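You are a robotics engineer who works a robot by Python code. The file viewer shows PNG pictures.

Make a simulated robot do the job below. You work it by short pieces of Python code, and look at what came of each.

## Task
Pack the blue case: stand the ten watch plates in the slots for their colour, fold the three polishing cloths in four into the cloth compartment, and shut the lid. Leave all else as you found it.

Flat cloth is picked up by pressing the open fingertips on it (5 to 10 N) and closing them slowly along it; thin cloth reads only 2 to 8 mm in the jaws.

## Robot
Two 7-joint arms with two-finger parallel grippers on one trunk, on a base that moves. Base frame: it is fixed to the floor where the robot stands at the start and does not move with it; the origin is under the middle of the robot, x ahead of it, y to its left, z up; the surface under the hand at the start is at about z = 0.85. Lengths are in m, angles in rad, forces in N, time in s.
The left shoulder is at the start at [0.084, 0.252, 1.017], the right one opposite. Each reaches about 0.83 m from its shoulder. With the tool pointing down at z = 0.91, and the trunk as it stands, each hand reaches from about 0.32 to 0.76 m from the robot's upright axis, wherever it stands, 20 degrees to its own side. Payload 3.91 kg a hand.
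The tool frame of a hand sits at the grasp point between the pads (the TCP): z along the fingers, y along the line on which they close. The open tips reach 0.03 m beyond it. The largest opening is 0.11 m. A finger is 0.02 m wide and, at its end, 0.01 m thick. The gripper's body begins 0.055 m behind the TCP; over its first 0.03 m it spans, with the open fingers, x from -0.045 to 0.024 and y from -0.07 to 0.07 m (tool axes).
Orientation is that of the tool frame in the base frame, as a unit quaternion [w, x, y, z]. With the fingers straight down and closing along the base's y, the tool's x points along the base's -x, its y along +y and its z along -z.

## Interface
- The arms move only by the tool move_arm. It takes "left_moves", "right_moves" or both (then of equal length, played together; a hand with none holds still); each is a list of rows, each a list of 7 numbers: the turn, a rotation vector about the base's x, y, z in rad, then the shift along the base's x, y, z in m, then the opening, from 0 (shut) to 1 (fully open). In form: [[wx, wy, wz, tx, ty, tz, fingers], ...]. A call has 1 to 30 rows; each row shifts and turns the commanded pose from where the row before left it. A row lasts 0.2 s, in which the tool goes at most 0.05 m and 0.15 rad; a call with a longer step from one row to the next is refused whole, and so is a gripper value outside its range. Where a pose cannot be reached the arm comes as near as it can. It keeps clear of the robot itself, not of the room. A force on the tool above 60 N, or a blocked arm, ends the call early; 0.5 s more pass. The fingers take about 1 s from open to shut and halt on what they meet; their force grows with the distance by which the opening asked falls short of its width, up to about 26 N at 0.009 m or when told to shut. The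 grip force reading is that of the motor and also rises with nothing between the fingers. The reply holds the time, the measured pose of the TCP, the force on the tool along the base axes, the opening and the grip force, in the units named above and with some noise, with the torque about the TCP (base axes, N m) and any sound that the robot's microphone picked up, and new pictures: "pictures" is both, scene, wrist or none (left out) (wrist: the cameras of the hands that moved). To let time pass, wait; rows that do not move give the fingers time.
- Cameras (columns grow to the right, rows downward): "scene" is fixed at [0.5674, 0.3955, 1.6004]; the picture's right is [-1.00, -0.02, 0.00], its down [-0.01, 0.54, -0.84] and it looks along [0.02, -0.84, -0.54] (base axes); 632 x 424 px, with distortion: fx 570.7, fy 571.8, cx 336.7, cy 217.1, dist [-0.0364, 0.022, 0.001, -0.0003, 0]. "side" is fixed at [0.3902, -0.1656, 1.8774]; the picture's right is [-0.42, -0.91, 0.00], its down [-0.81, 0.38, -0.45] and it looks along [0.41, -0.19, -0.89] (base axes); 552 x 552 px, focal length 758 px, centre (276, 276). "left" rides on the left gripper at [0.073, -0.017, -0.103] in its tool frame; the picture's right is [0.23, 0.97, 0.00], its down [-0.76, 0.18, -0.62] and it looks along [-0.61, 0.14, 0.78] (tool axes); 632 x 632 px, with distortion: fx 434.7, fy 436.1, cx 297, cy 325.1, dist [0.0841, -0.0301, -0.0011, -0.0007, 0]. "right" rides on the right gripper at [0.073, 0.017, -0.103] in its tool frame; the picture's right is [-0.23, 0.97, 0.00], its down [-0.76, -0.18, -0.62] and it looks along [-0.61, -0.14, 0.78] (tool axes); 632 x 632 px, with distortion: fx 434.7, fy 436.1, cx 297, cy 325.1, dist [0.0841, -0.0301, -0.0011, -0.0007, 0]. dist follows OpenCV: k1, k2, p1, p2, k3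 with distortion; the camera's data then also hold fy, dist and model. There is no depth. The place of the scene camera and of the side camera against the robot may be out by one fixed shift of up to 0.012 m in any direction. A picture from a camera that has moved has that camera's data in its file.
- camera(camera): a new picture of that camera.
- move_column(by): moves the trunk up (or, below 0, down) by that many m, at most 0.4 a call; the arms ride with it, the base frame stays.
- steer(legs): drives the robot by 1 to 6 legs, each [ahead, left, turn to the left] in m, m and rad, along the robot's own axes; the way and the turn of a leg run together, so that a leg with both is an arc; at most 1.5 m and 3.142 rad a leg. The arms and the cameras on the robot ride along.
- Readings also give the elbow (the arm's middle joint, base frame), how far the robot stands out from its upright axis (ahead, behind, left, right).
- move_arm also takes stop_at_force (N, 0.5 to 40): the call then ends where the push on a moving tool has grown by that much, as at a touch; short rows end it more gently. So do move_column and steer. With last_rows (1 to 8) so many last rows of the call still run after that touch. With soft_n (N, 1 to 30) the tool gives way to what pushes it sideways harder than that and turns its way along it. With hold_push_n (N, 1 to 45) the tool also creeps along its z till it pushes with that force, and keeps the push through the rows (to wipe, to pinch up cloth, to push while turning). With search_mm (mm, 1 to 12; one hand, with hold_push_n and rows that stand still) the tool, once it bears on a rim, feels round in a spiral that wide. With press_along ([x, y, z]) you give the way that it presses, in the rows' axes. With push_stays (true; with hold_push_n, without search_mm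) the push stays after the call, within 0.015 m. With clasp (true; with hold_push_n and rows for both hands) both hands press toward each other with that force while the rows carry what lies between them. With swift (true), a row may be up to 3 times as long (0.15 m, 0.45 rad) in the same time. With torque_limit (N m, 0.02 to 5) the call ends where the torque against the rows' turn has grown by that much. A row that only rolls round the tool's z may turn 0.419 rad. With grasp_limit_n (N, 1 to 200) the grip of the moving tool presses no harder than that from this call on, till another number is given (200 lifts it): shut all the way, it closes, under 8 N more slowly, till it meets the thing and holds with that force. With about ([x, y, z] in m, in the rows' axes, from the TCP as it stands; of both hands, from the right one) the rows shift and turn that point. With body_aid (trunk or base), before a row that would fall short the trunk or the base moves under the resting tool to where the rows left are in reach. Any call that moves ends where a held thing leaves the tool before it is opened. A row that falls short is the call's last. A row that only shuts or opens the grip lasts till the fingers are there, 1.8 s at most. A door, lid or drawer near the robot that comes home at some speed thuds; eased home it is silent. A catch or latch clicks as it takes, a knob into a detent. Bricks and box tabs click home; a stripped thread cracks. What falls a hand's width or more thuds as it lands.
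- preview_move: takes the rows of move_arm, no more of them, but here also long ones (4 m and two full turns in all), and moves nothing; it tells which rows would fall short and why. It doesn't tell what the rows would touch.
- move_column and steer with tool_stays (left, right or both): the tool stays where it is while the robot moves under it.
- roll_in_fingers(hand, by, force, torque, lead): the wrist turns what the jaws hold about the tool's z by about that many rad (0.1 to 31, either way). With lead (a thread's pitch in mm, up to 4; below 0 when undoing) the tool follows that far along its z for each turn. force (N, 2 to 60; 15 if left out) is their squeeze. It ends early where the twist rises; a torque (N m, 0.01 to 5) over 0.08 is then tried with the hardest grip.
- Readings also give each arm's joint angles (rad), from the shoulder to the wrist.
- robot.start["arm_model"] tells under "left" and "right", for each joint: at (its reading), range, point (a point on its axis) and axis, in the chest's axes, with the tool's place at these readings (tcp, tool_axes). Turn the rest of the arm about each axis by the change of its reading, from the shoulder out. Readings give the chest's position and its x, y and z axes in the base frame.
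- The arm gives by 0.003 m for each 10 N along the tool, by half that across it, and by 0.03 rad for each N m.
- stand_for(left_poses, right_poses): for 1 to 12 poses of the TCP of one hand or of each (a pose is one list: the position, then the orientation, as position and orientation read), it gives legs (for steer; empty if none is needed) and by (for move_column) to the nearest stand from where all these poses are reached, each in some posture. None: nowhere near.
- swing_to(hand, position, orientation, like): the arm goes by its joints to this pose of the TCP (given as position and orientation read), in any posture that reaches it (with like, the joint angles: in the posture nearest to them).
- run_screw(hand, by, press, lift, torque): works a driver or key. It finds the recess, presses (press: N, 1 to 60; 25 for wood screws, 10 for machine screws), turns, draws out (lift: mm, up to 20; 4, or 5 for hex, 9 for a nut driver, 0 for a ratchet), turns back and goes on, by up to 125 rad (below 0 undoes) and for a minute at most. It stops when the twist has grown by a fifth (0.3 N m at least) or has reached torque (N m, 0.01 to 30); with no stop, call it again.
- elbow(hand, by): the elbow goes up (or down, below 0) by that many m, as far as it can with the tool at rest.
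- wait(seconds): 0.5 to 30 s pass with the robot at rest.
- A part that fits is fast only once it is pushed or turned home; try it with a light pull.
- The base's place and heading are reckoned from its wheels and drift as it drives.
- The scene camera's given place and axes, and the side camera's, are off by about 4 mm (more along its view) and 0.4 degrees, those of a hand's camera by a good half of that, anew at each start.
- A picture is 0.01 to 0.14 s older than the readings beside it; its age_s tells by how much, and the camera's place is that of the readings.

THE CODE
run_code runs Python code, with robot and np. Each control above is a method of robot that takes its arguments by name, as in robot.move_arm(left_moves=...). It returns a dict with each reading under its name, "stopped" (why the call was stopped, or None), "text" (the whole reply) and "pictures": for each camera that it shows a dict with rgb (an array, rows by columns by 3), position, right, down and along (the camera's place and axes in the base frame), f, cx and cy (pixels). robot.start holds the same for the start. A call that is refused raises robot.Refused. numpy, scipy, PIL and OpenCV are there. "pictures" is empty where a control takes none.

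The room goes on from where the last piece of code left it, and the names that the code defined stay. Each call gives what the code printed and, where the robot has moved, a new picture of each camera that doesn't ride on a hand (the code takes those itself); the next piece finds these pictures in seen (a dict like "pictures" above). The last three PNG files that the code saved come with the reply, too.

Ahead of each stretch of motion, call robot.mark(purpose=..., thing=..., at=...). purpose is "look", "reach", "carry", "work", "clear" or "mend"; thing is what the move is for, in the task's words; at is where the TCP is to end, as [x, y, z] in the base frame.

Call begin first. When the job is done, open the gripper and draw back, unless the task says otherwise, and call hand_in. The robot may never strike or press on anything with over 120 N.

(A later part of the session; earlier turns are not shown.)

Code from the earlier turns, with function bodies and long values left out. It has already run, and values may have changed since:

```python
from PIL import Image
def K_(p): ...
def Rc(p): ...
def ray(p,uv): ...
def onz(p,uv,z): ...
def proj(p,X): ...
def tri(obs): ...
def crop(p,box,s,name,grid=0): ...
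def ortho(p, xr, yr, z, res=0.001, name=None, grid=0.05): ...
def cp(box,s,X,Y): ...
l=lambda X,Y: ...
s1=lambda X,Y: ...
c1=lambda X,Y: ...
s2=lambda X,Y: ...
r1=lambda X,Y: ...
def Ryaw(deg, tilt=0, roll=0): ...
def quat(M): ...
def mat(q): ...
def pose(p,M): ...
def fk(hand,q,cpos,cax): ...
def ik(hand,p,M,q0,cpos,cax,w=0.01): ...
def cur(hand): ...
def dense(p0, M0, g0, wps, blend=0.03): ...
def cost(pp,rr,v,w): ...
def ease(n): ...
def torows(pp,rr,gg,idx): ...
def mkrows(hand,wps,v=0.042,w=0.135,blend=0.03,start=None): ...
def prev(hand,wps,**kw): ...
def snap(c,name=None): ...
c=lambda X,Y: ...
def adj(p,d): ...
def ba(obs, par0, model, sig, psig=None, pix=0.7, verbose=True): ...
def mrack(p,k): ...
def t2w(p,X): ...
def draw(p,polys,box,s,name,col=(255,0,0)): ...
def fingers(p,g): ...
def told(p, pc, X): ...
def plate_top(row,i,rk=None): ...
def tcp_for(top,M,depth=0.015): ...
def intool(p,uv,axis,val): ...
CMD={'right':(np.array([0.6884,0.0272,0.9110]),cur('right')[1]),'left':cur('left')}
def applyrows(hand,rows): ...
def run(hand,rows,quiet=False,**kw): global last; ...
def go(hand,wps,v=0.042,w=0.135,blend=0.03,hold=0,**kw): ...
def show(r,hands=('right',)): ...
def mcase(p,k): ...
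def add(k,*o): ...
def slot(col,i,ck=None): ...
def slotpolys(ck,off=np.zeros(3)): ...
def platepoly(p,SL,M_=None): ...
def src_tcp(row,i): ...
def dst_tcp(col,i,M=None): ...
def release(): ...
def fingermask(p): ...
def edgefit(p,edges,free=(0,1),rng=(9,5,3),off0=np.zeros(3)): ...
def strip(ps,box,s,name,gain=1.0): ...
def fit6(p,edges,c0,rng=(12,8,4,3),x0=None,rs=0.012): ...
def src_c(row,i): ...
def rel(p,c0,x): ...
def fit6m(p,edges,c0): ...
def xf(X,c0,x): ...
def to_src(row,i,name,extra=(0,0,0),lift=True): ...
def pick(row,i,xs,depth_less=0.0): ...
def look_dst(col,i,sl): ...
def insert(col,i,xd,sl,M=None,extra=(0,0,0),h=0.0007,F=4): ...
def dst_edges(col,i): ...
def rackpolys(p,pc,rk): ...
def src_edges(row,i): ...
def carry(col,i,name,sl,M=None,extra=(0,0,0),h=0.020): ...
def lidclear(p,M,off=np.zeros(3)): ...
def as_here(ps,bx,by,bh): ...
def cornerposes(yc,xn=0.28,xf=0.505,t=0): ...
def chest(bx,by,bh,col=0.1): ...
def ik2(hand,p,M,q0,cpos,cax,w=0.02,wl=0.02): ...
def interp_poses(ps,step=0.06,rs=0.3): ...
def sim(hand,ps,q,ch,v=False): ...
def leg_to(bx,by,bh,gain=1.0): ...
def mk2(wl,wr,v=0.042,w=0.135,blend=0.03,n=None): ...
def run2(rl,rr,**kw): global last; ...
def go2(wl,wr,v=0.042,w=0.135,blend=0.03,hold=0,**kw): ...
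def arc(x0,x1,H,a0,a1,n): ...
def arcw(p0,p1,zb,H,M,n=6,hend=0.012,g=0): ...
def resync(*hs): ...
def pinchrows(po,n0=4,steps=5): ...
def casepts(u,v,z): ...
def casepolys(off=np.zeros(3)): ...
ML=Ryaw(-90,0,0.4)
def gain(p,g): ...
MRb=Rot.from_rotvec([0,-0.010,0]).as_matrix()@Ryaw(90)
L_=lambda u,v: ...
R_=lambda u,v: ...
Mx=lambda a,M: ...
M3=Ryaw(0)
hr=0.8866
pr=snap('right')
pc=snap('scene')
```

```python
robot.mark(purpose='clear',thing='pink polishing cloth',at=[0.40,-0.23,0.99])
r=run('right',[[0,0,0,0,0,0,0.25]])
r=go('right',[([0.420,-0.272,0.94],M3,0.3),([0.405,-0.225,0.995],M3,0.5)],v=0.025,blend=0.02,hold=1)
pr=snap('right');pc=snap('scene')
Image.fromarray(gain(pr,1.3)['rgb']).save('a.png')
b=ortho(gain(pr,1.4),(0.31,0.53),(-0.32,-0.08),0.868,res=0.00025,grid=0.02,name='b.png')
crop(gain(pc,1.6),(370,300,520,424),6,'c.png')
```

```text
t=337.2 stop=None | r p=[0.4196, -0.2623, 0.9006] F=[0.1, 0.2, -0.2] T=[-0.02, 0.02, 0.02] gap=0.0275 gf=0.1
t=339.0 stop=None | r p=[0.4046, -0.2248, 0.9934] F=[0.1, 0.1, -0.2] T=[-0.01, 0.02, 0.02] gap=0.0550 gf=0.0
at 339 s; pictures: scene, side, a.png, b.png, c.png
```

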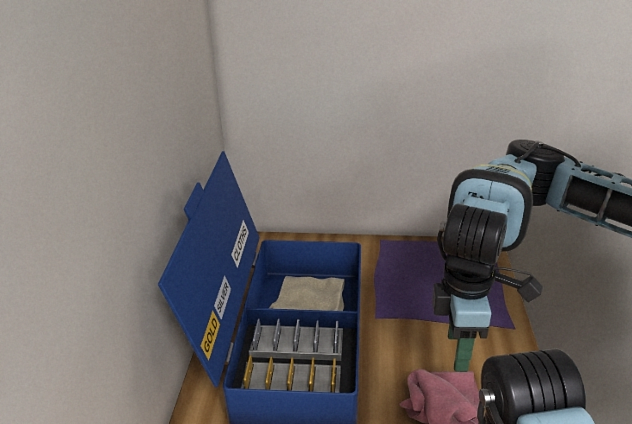

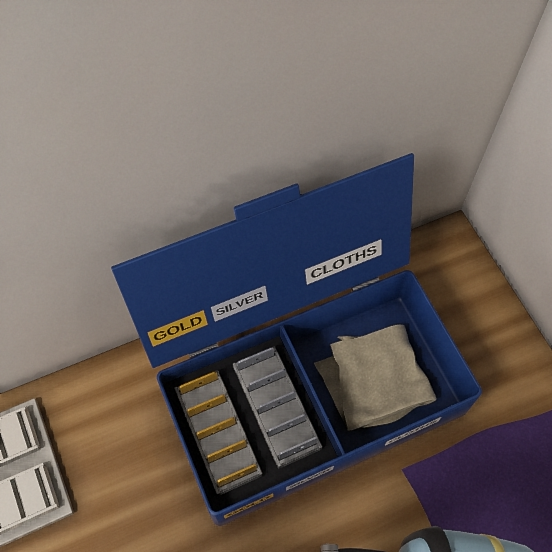

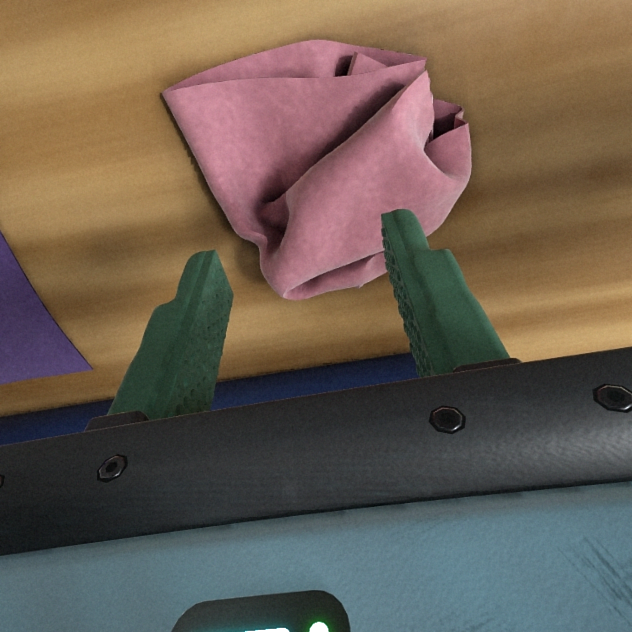

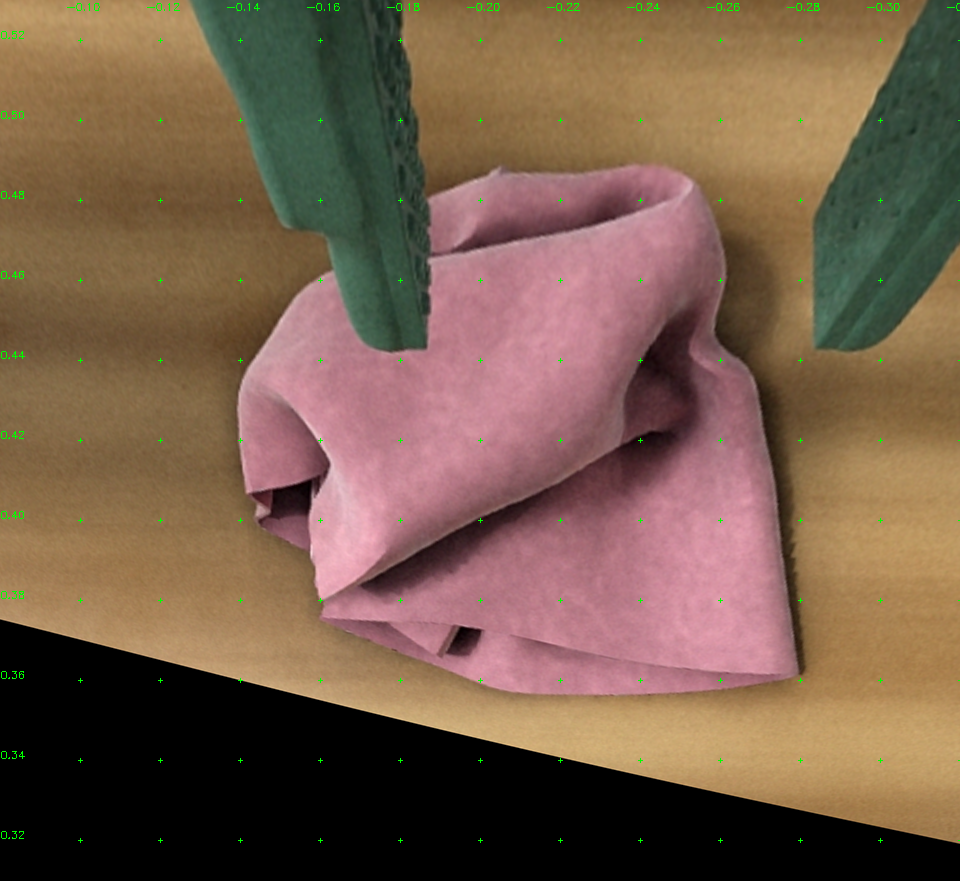

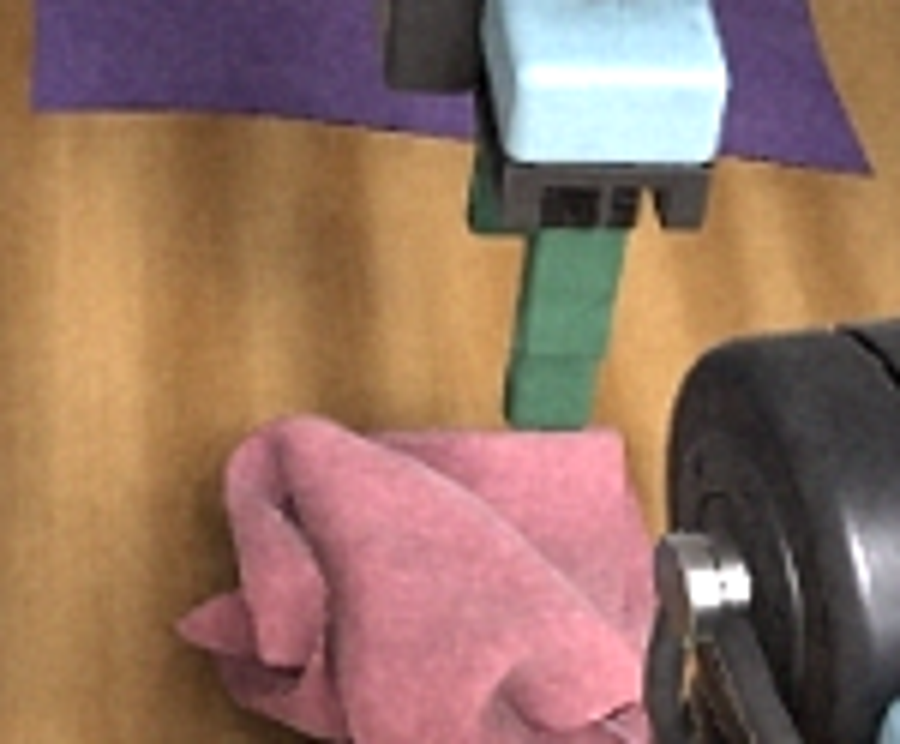

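```python
crop(gain(pr,1.4),(320,20,500,200),6,'a.png',grid=20)
crop(gain(pc,1.7),(420,370,500,424),12,'b.png',grid=10)
pl=snap('left'); crop(gain(pl,1.4),(200,330,400,420),5,'c.png',grid=20)
```

```text
at 339 s; pictures: a.png, b.png, c.png
```

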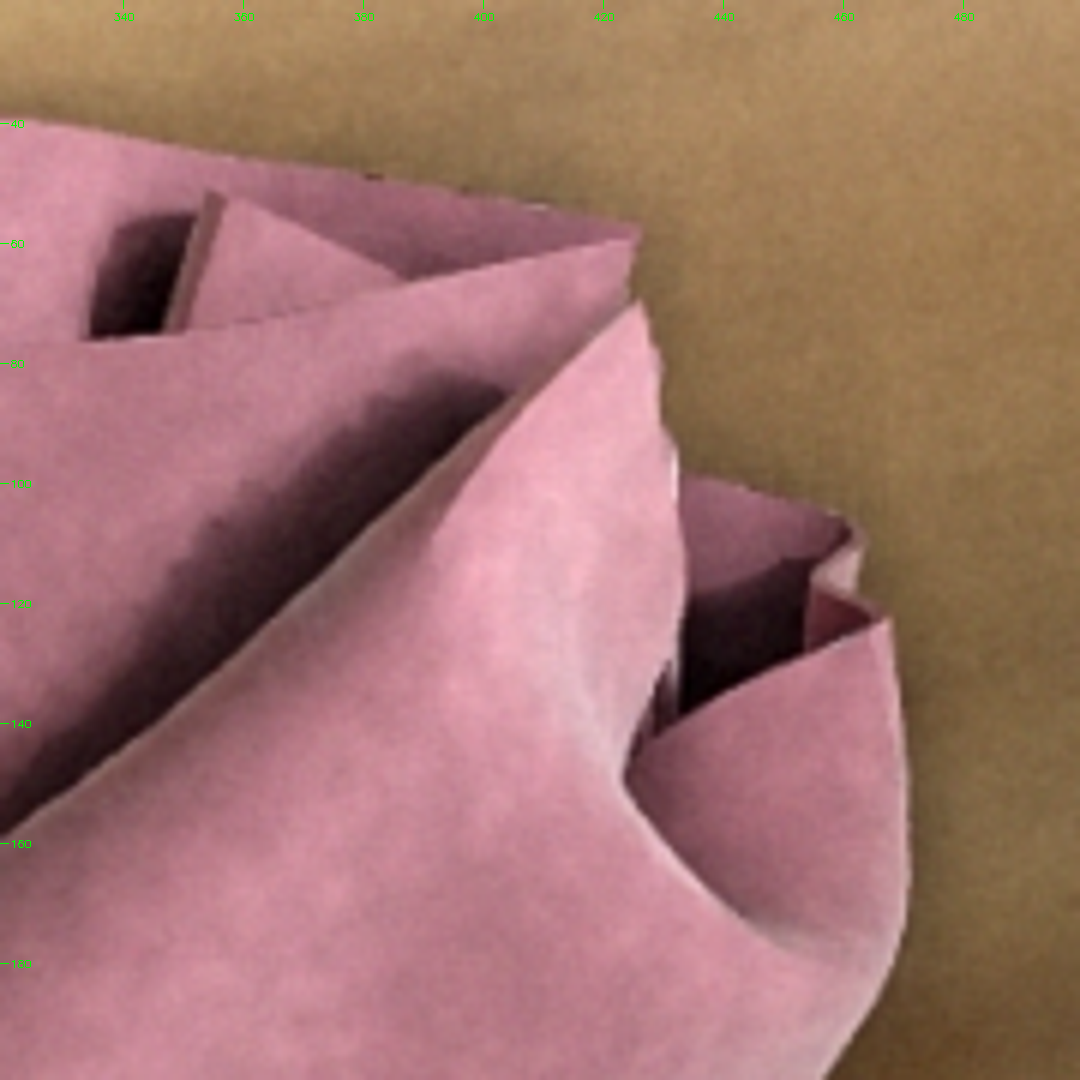

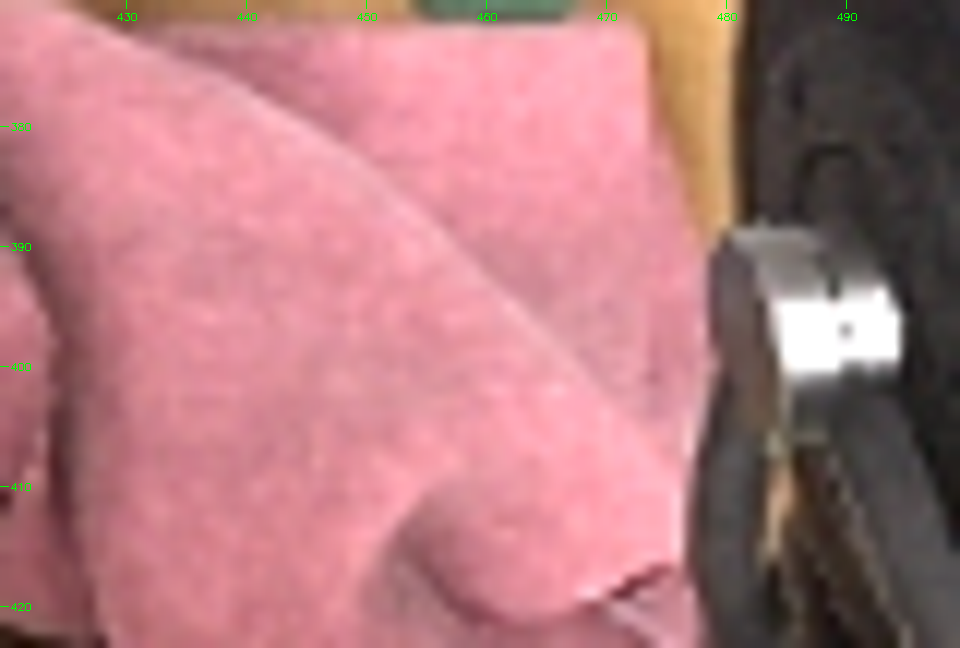

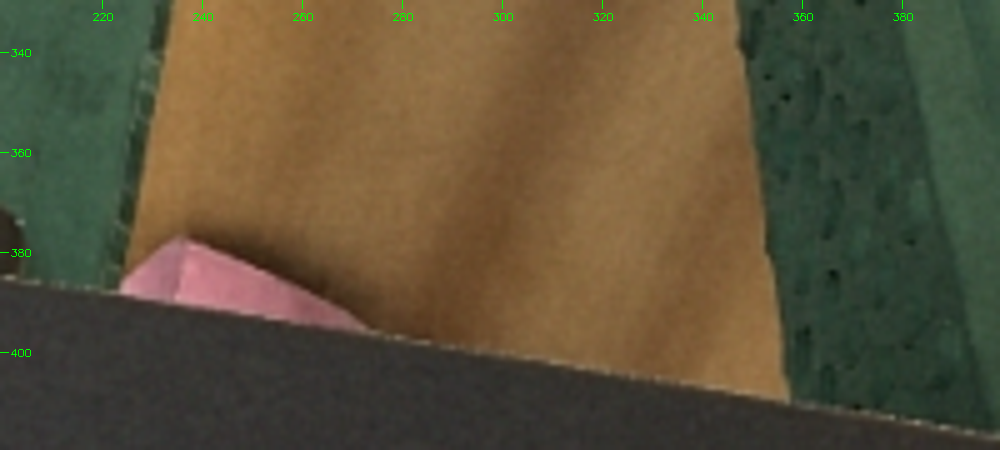

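```python
print('M1',tri([(pr,(163,93)),(pc,(473,371.5))]))
print('E1',tri([(pr,(426,69)),(pc,(477,415.5))]))
print('kink',tri([(pr,(424,150)),(pc,(452.5,415))]))
print('centre',tri([(pr,(285,297)),(pc,(415,372))]))
print(onz(pr,[(163,93),(426,59),(468,122),(355,52)],0.862))
```

```text
M1 (array([ 0.3578, -0.2763,  0.8653]), [array([  2.8, -12.7]), array([-2.7, -2. ])])
E1 (array([ 0.3726, -0.1638,  0.8911]), [array([ 2.5, -7.4]), array([-1.6, -0.7])])
kink (array([ 0.4067, -0.1658,  0.8878]), [array([ 0.6, -1.4]), array([-0.4, -0.2])])
centre (array([ 0.4593, -0.2421,  0.9004]), [array([ 4.2, -7.1]), array([-1.6, -2.4])])
[[ 0.3626 -0.2808  0.862 ]
 [ 0.3771 -0.1587  0.862 ]
 [ 0.4085 -0.1396  0.862 ]
 [ 0.3668 -0.1895  0.862 ]]
at 339 s; pictures: none, as the robot has not moved
```

```python
M5=Ryaw(-32)
robot.mark(purpose='mend',thing='pink polishing cloth, end of first crease',at=[0.392,-0.174,0.912])
r=go('right',[([0.393,-0.176,0.96],Ryaw(-26),0.4),([0.392,-0.174,0.930],M5,0.38)],v=0.025,hold=1)
pr2=snap('right')
crop(gain(pr2,1.3),(130,60,480,400),3,'a.png',grid=20)
crop(gain(snap('scene'),1.6),(370,300,520,424),6,'c.png')
```

```text
t=340.6 stop=None | r p=[0.3916, -0.1732, 0.9285] F=[0.4, 0.1, 0.0] T=[0.0, 0.05, 0.01] gap=0.0416 gf=0.1
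at 341 s; pictures: scene, side, a.png, c.png
```

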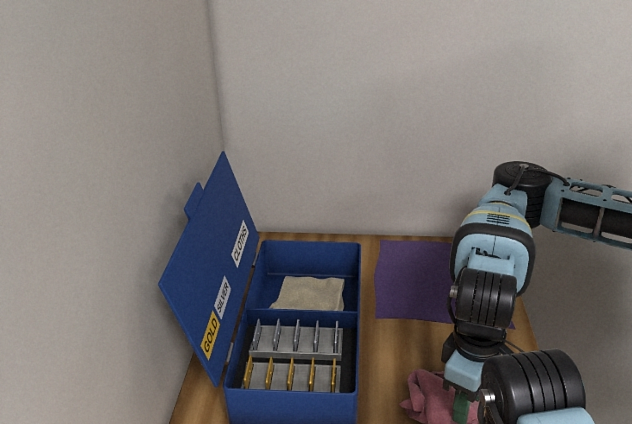

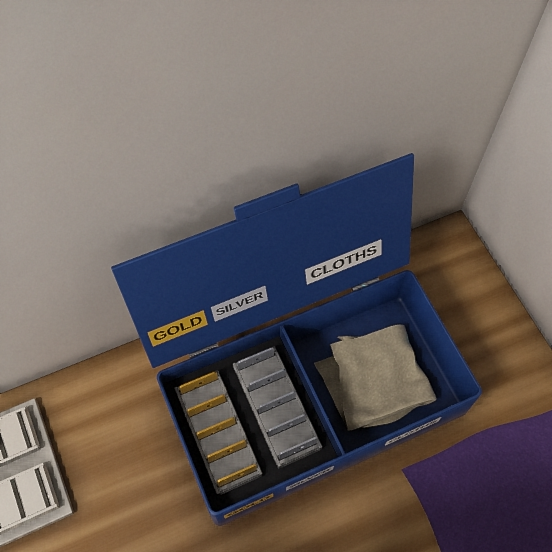

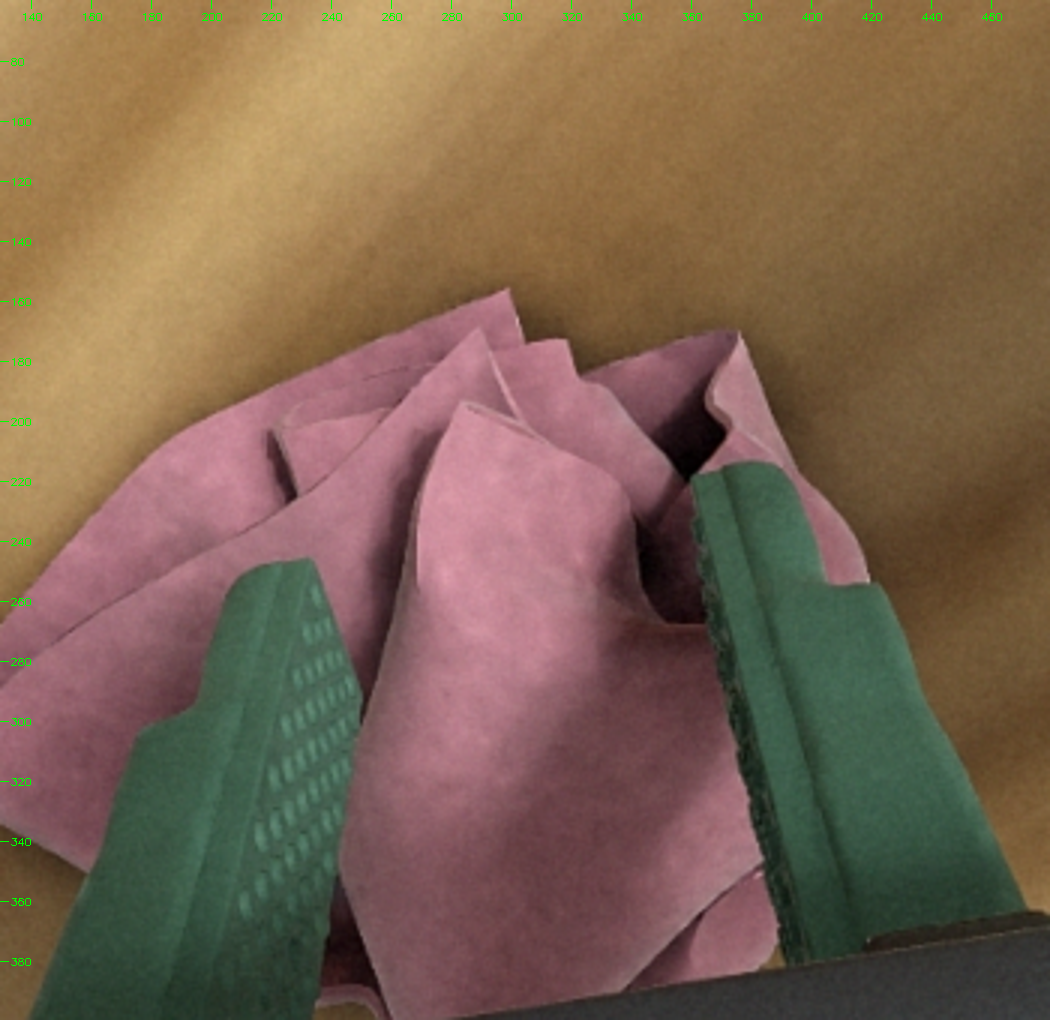

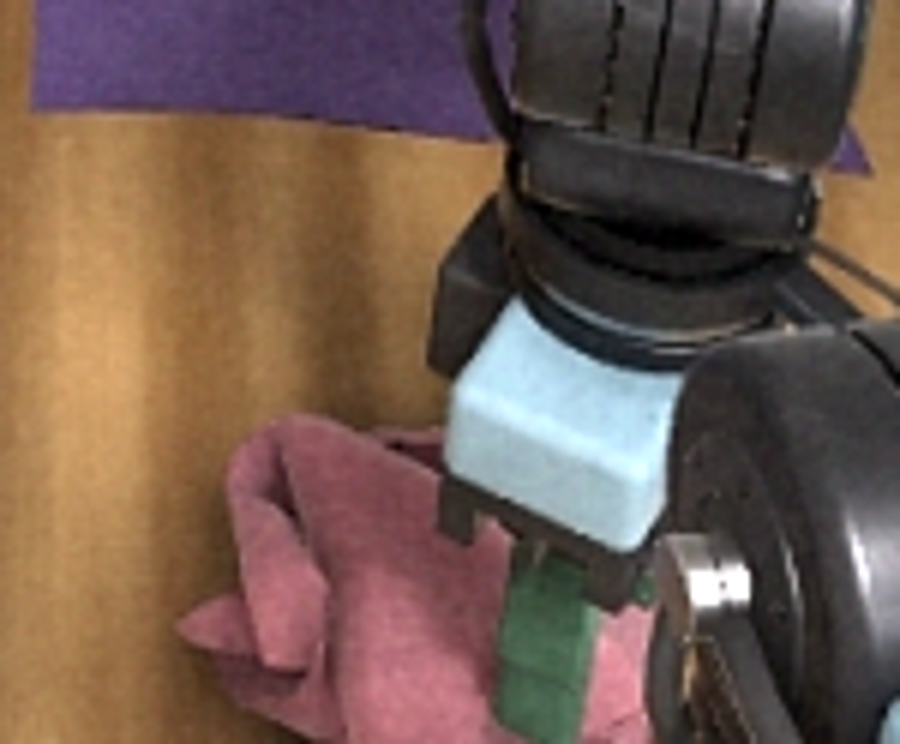

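```python
for n_,a_,b_ in [('E1',(426,69),(285,194)),('C1',(425,59.5),(289,169)),('C2',(426,57),(299,156)),('E2?',(462,108),(376,170)),('M2',(355,52),(222,202)),('trough',(468,122),(374,203)),('kink',(424,150),(345,262))]:
    print(n_,*tri([(pr,a_),(pr2,b_)]))
```

```text
E1 [ 0.3762 -0.1641  0.8879] [array([0.3, 1.7]), array([-1.3, -1.2])]
C1 [ 0.3754 -0.1612  0.8723] [array([0.1, 0.5]), array([-0.4, -0.4])]
C2 [ 0.3771 -0.1582  0.8602] [array([0.2, 1.3]), array([-1., -1.])]
E2? [ 0.4031 -0.1413  0.8578] [array([0.2, 1. ]), array([-0.8, -0.7])]
M2 [ 0.3664 -0.1899  0.8677] [array([0.2, 1.2]), array([-0.8, -0.8])]
trough [ 0.4019 -0.1458  0.8837] [array([0.3, 1.2]), array([-1.1, -0.9])]
kink [ 0.4077 -0.1662  0.891 ] [array([1.2, 3.3]), array([-3.3, -2.5])]
at 341 s; pictures: none, as the robot has not moved
```

```python
r=go('right',[([0.390,-0.1725,0.9115],M5,0.33)],v=0.015)
r=run('right',[[0,0,0,0,0,0,g] for g in (0.2,0.1,0.0)])
r=go('right',[([0.392,-0.178,0.945],M5,0)],v=0.015)
pr2=snap('right')
crop(gain(pr2,1.3),(130,60,480,400),3,'a.png',grid=20)
```

```text
t=341.8 stop=None | r p=[0.3897, -0.172, 0.9098] F=[0.3, 0.1, 0.1] T=[0.0, 0.03, 0.01] gap=0.0358 gf=0.2
t=343.4 stop=None | r p=[0.3897, -0.1719, 0.9099] F=[0.3, 0.1, 0.1] T=[-0.01, 0.04, 0.02] gap=0.0035 gf=16.1
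t=344.5 stop=None | r p=[0.3916, -0.1786, 0.9437] F=[0.6, 0.1, -0.4] T=[-0.01, 0.08, 0.03] gap=0.0035 gf=15.9
at 345 s; pictures: scene, side, a.png
```

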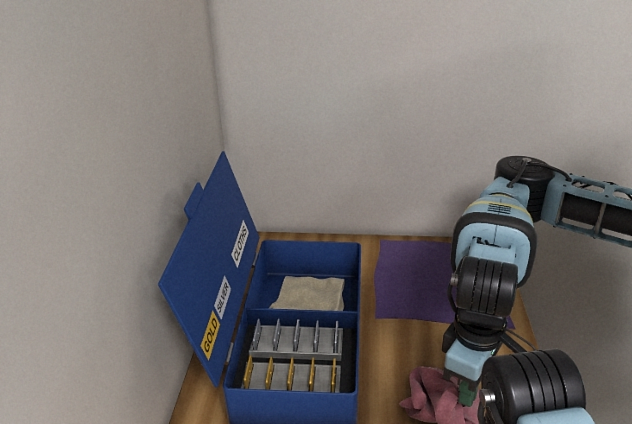

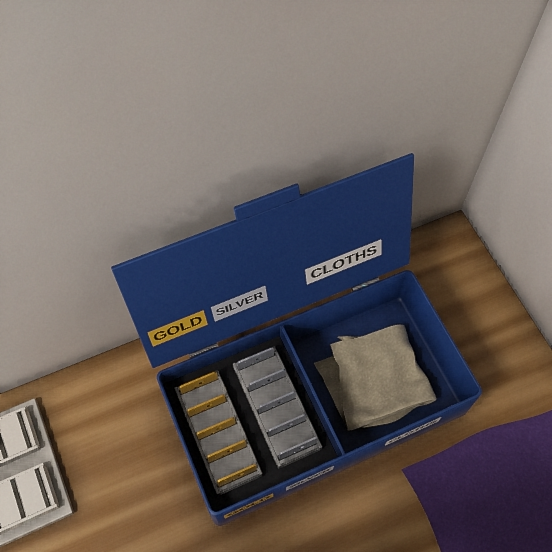

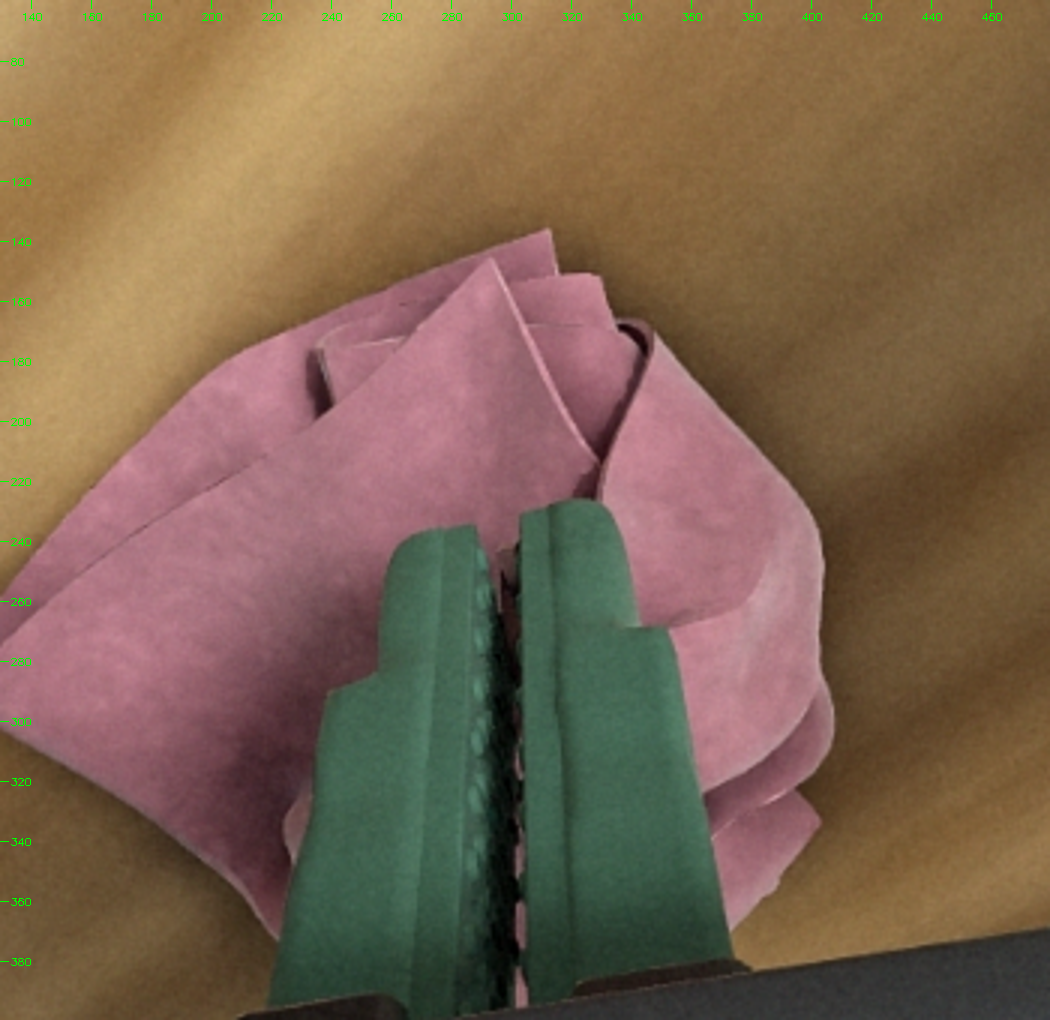

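```python
robot.mark(purpose='mend',thing='pink polishing cloth',at=[0.462,-0.37,0.94])
r=go('right',[([0.415,-0.225,1.04],Ryaw(15),0),([0.445,-0.30,1.035],Ryaw(60),0),([0.462,-0.372,0.945],MRb,0)],v=0.022,w=0.135,blend=0.04,hold=1)
print(r['right_elbow'])
pr=snap('right');pc=snap('scene')
Image.fromarray(gain(pr,1.3)['rgb']).save('a.png')
crop(gain(pc,1.6),(370,300,520,424),6,'c.png')
```

```text
t=348.9 stop=None | r p=[0.462, -0.3716, 0.9433] F=[0.3, 0.2, -0.1] T=[-0.01, 0.03, -0.02] gap=0.0035 gf=15.8
[0.2081, -0.5469, 1.1069]
at 349 s; pictures: scene, side, a.png, c.png
```

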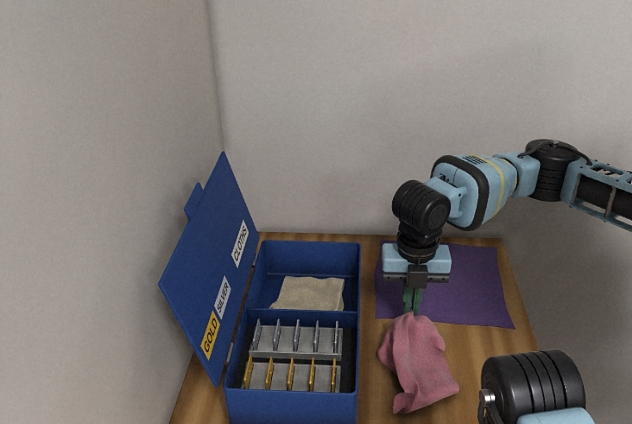

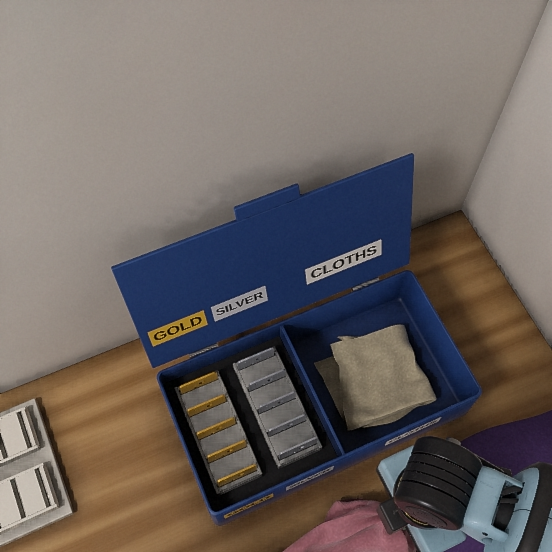

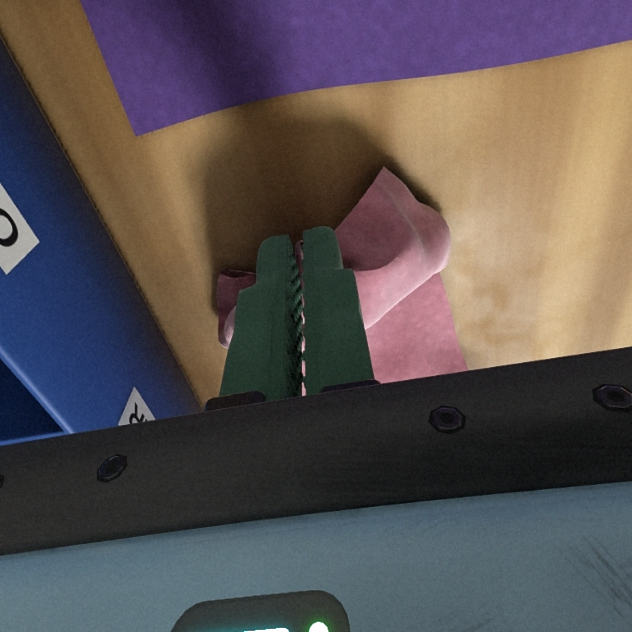

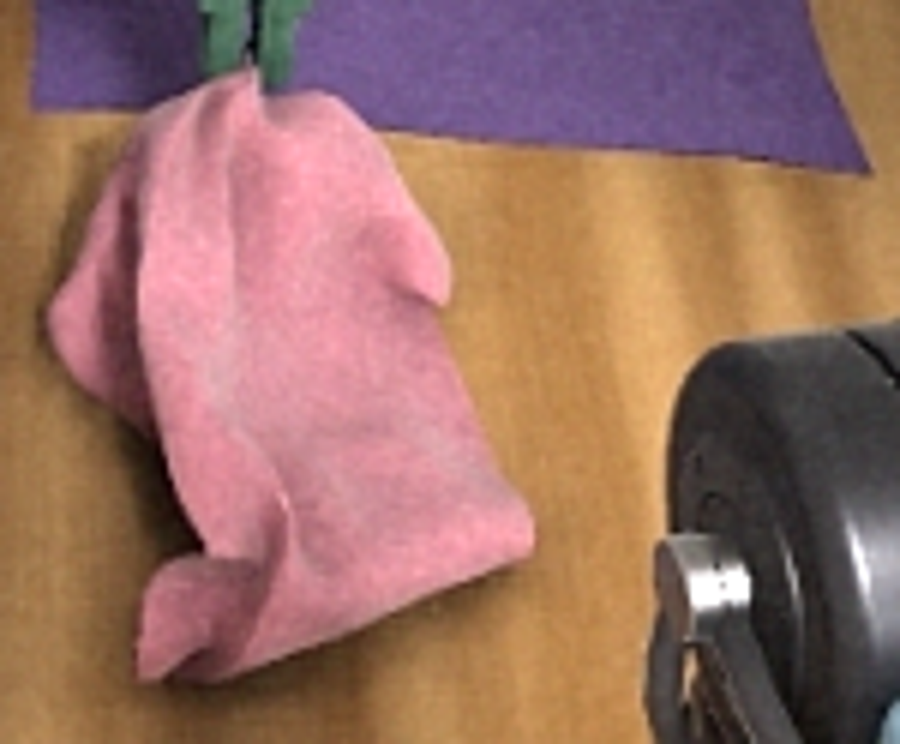

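```python
robot.mark(purpose='reach',thing='pink polishing cloth, other end of first crease',at=[0.465,-0.19,0.95])
r=go('left',[([0.45,-0.12,0.985],ML,0.4),([0.455,-0.185,0.965],ML,0.42)],v=0.035,hold=1)
pl=snap('left');pc=snap('scene')
Image.fromarray(gain(pl,1.3)['rgb']).save('a.png')
ortho(gain(pl,1.4),(0.34,0.54),(-0.32,-0.12),0.856,res=0.00025,grid=0.02,name='b.png');
```

```text
t=351.1 stop=None | l p=[0.4555, -0.1849, 0.9634] F=[-0.2, 0.1, 0.1] T=[-0.02, -0.03, 0.01] gap=0.0464 gf=0.2
at 351 s; pictures: scene, side, a.png, b.png
```

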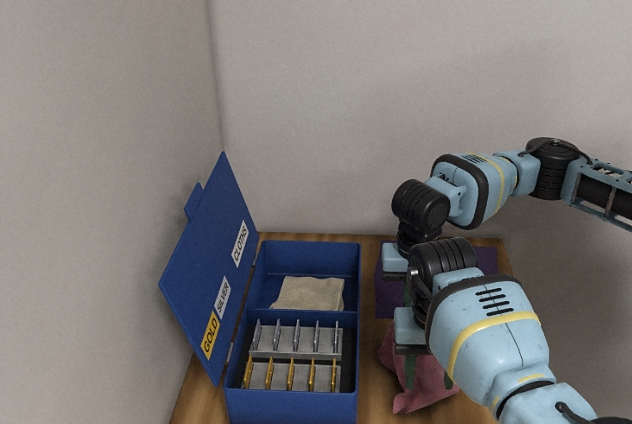

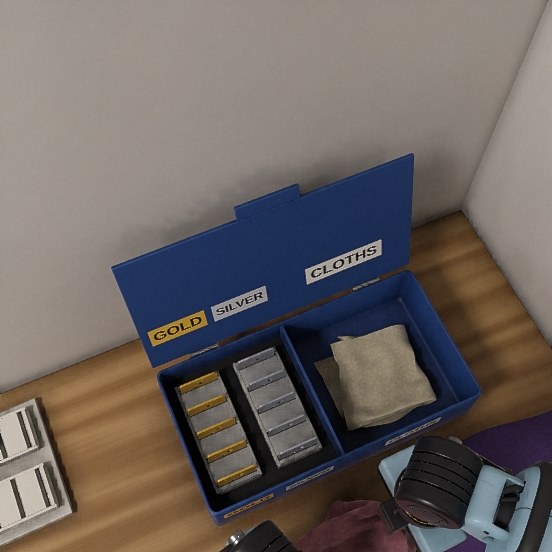

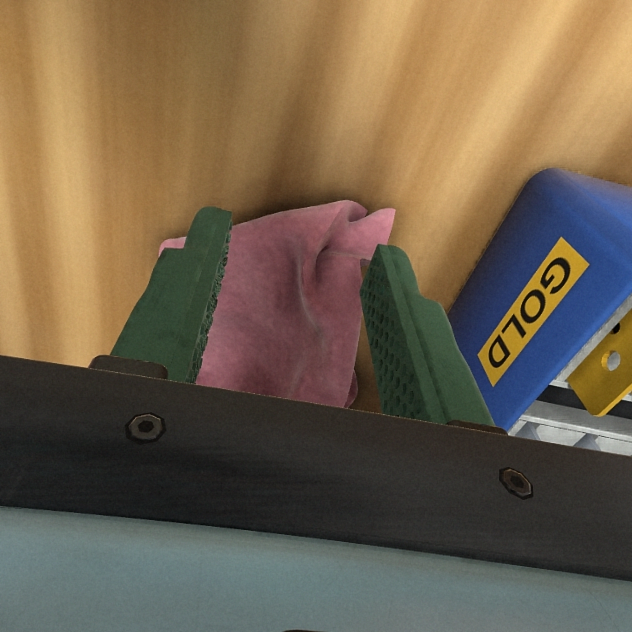

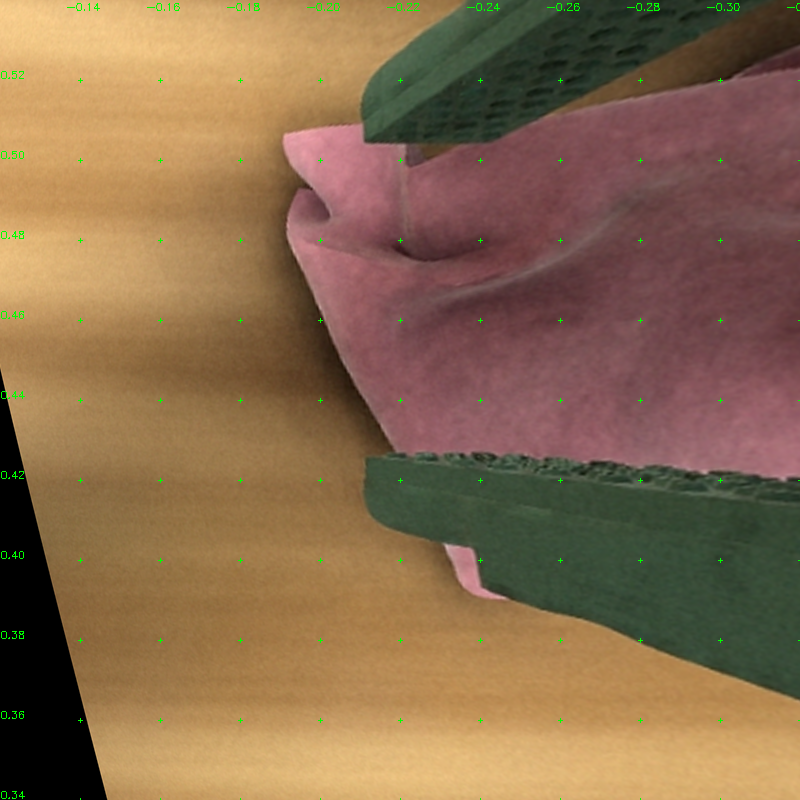

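```python
crop(gain(pl,1.5),(270,180,410,330),7,'a.png',grid=20)
crop(gain(pc,1.9),(375,370,465,424),11,'b.png',grid=10)
crop(gain(snap('side'),2.2),(270,480,410,552),8,'c.png',grid=10)
```

```text
at 351 s; pictures: a.png, b.png, c.png
```

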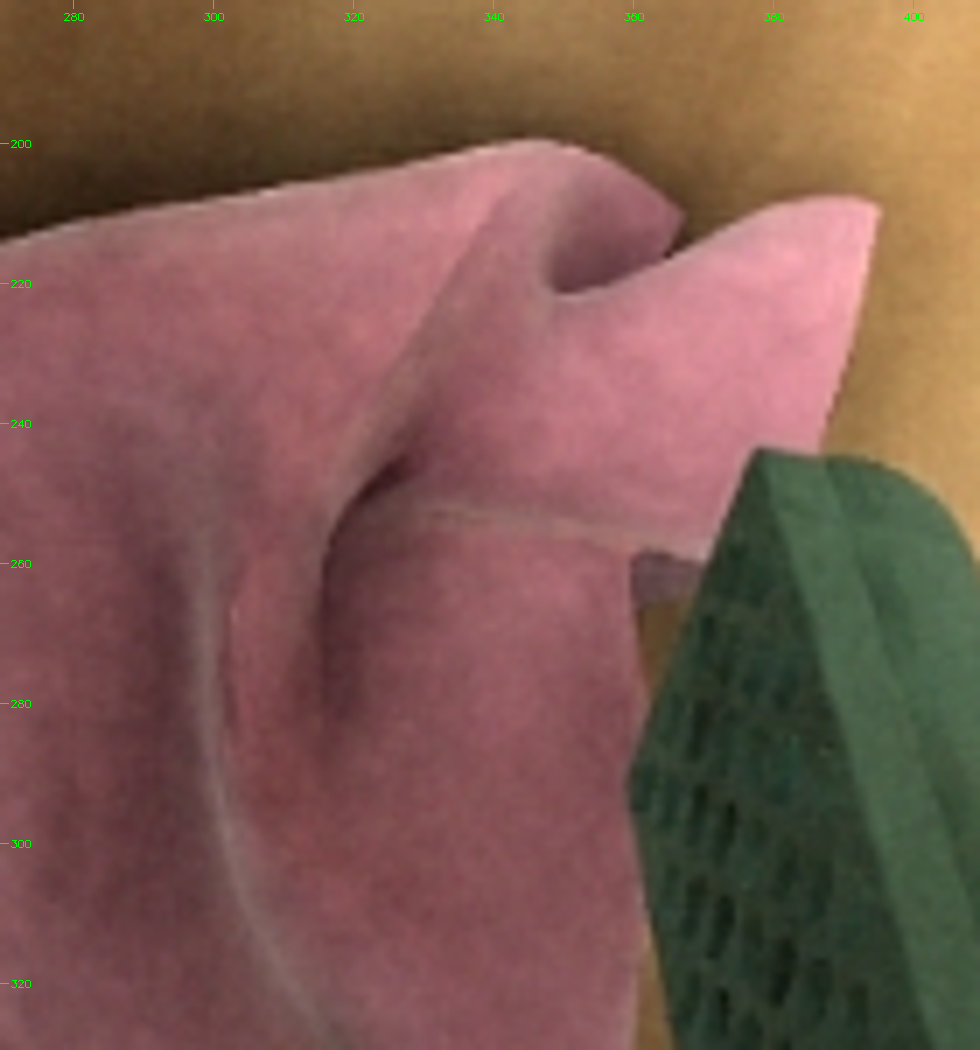

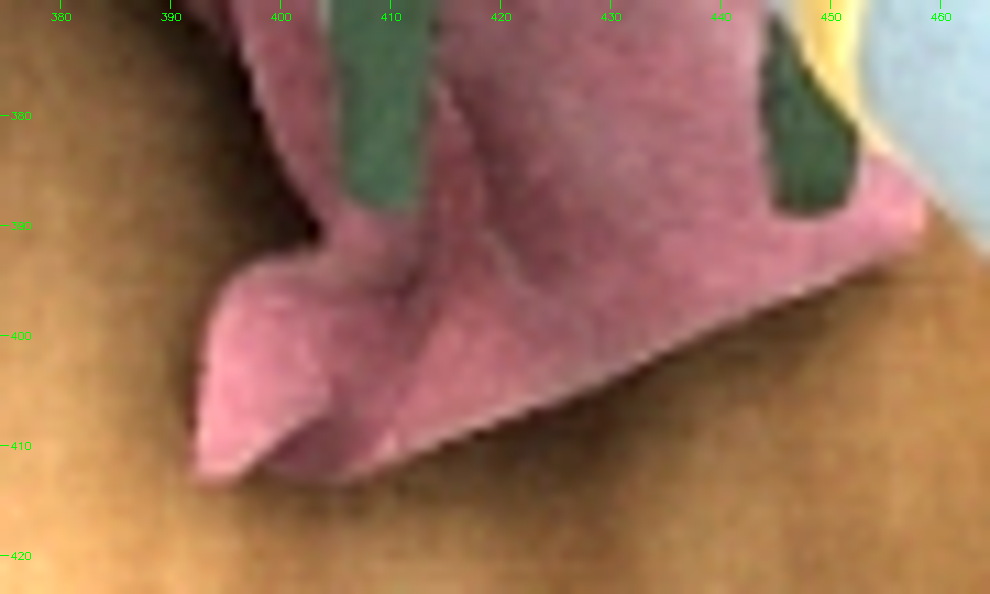

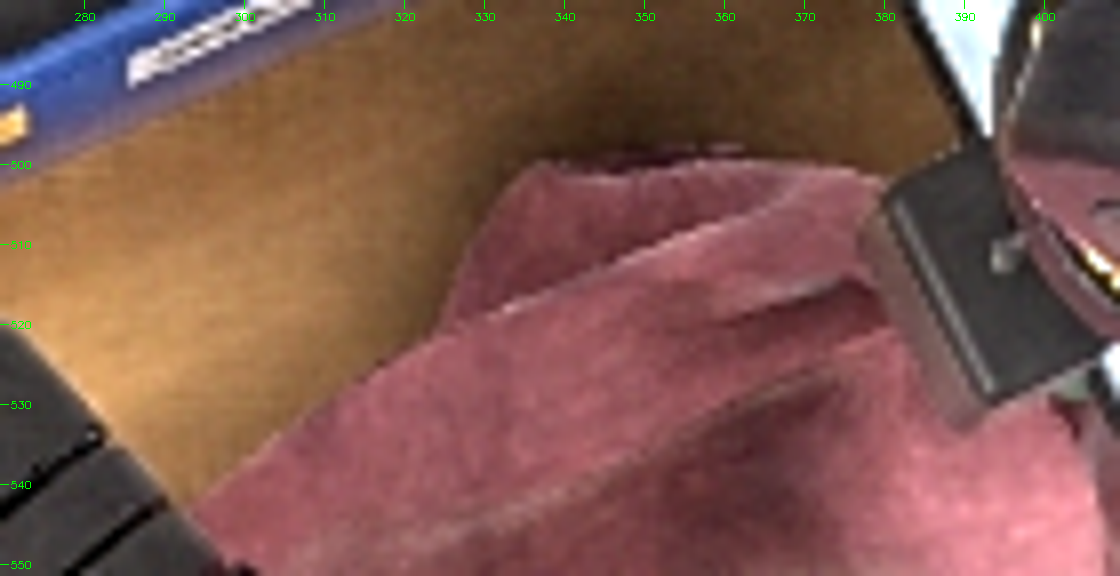

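```python
robot.mark(purpose='mend',thing='pink polishing cloth',at=[0.44,-0.30,1.17])
r=go2([([0.45,-0.11,0.985],ML,0.42)],[([0.452,-0.335,1.06],MRb,0),([0.44,-0.30,1.175],MRb,0)],v=0.028,hold=3)
print(r['right_elbow'])
pl=snap('left');pc=snap('scene');pr=snap('right')
Image.fromarray(np.hstack([gain(pl,1.3)['rgb'][:420],gain(pr,1.5)['rgb'][:420]])).save('a.png')
crop(gain(pc,1.7),(360,190,520,424),4,'c.png')
```

```text
t=353.8 stop=None | l p=[0.4504, -0.1104, 0.9832] F=[0.3, 0.3, -0.1] T=[-0.04, 0.04, 0.01] gap=0.0464 gf=0.0 | r p=[0.4392, -0.2998, 1.1736] F=[0.5, -0.3, -0.4] T=[0.03, 0.07, -0.01] gap=0.0035 gf=15.9
[0.2271, -0.4908, 1.244]
at 354 s; pictures: scene, side, a.png, c.png
```

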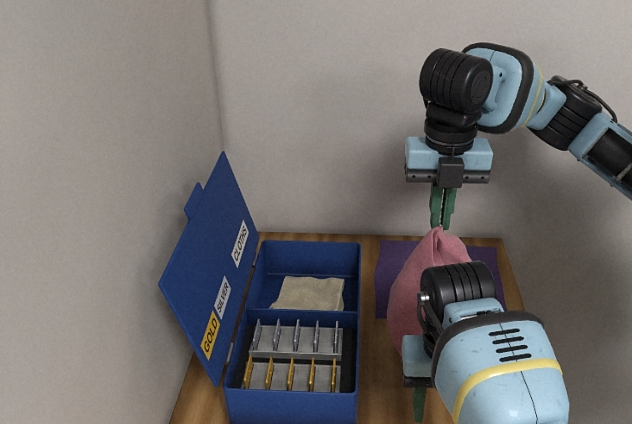

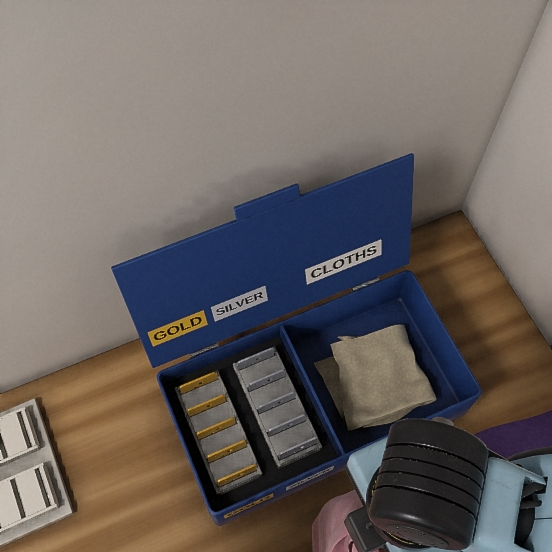

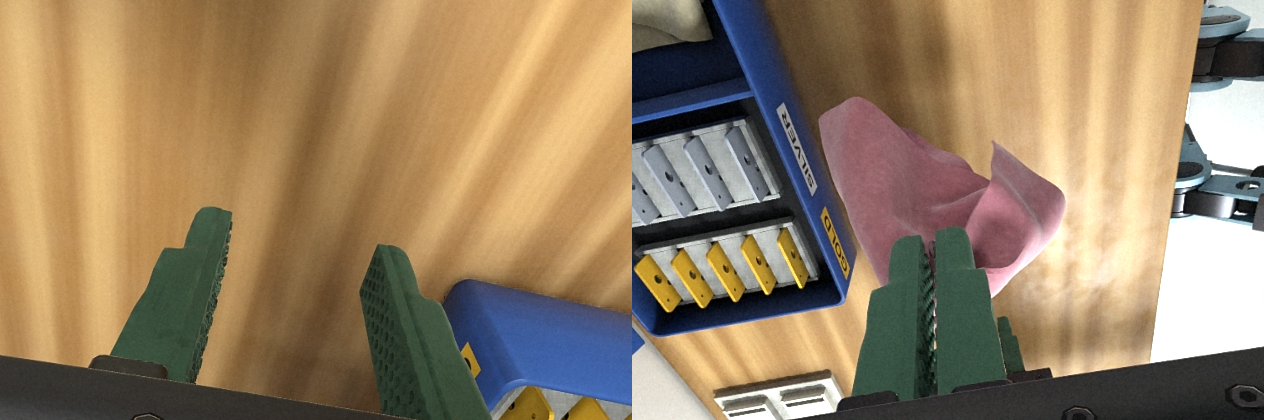

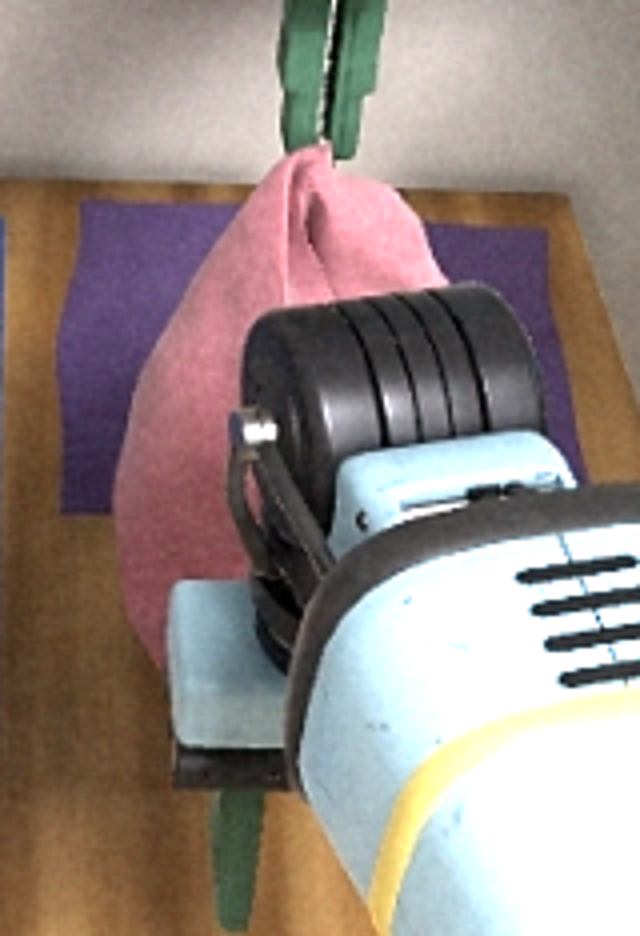

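```python
robot.mark(purpose='mend',thing='pink polishing cloth',at=[0.43,-0.43,0.935])
r=go2([([0.42,0.07,1.0],ML,0.4)],[([0.43,-0.14,1.175],MRb,0)],v=0.035)
pc=snap('scene'); crop(gain(pc,1.7),(360,190,520,424),4,'b.png')
r=go('right',[([0.43,-0.165,1.125],MRb,0),([0.43,-0.28,1.045],MRb,0),([0.43,-0.43,0.935],MRb,0)],v=0.028,blend=0.04,hold=1)
print(r['right_elbow'])
pc=snap('scene'); crop(gain(pc,1.7),(370,280,520,424),6,'c.png')
```

```text
t=356.0 stop=None | l p=[0.4204, 0.0697, 0.9982] F=[0.2, 0.2, 0.0] T=[-0.01, 0.02, 0.01] gap=0.0432 gf=0.1 | r p=[0.429, -0.1398, 1.174] F=[0.5, 0.0, -0.3] T=[0.02, 0.07, -0.02] gap=0.0035 gf=15.9
t=360.1 stop=None | r p=[0.4297, -0.4289, 0.9332] F=[0.5, 0.2, -0.2] T=[-0.01, 0.06, -0.01] gap=0.0035 gf=16.3
[0.16, -0.5811, 1.1341]
at 360 s; pictures: scene, side, b.png, c.png
```

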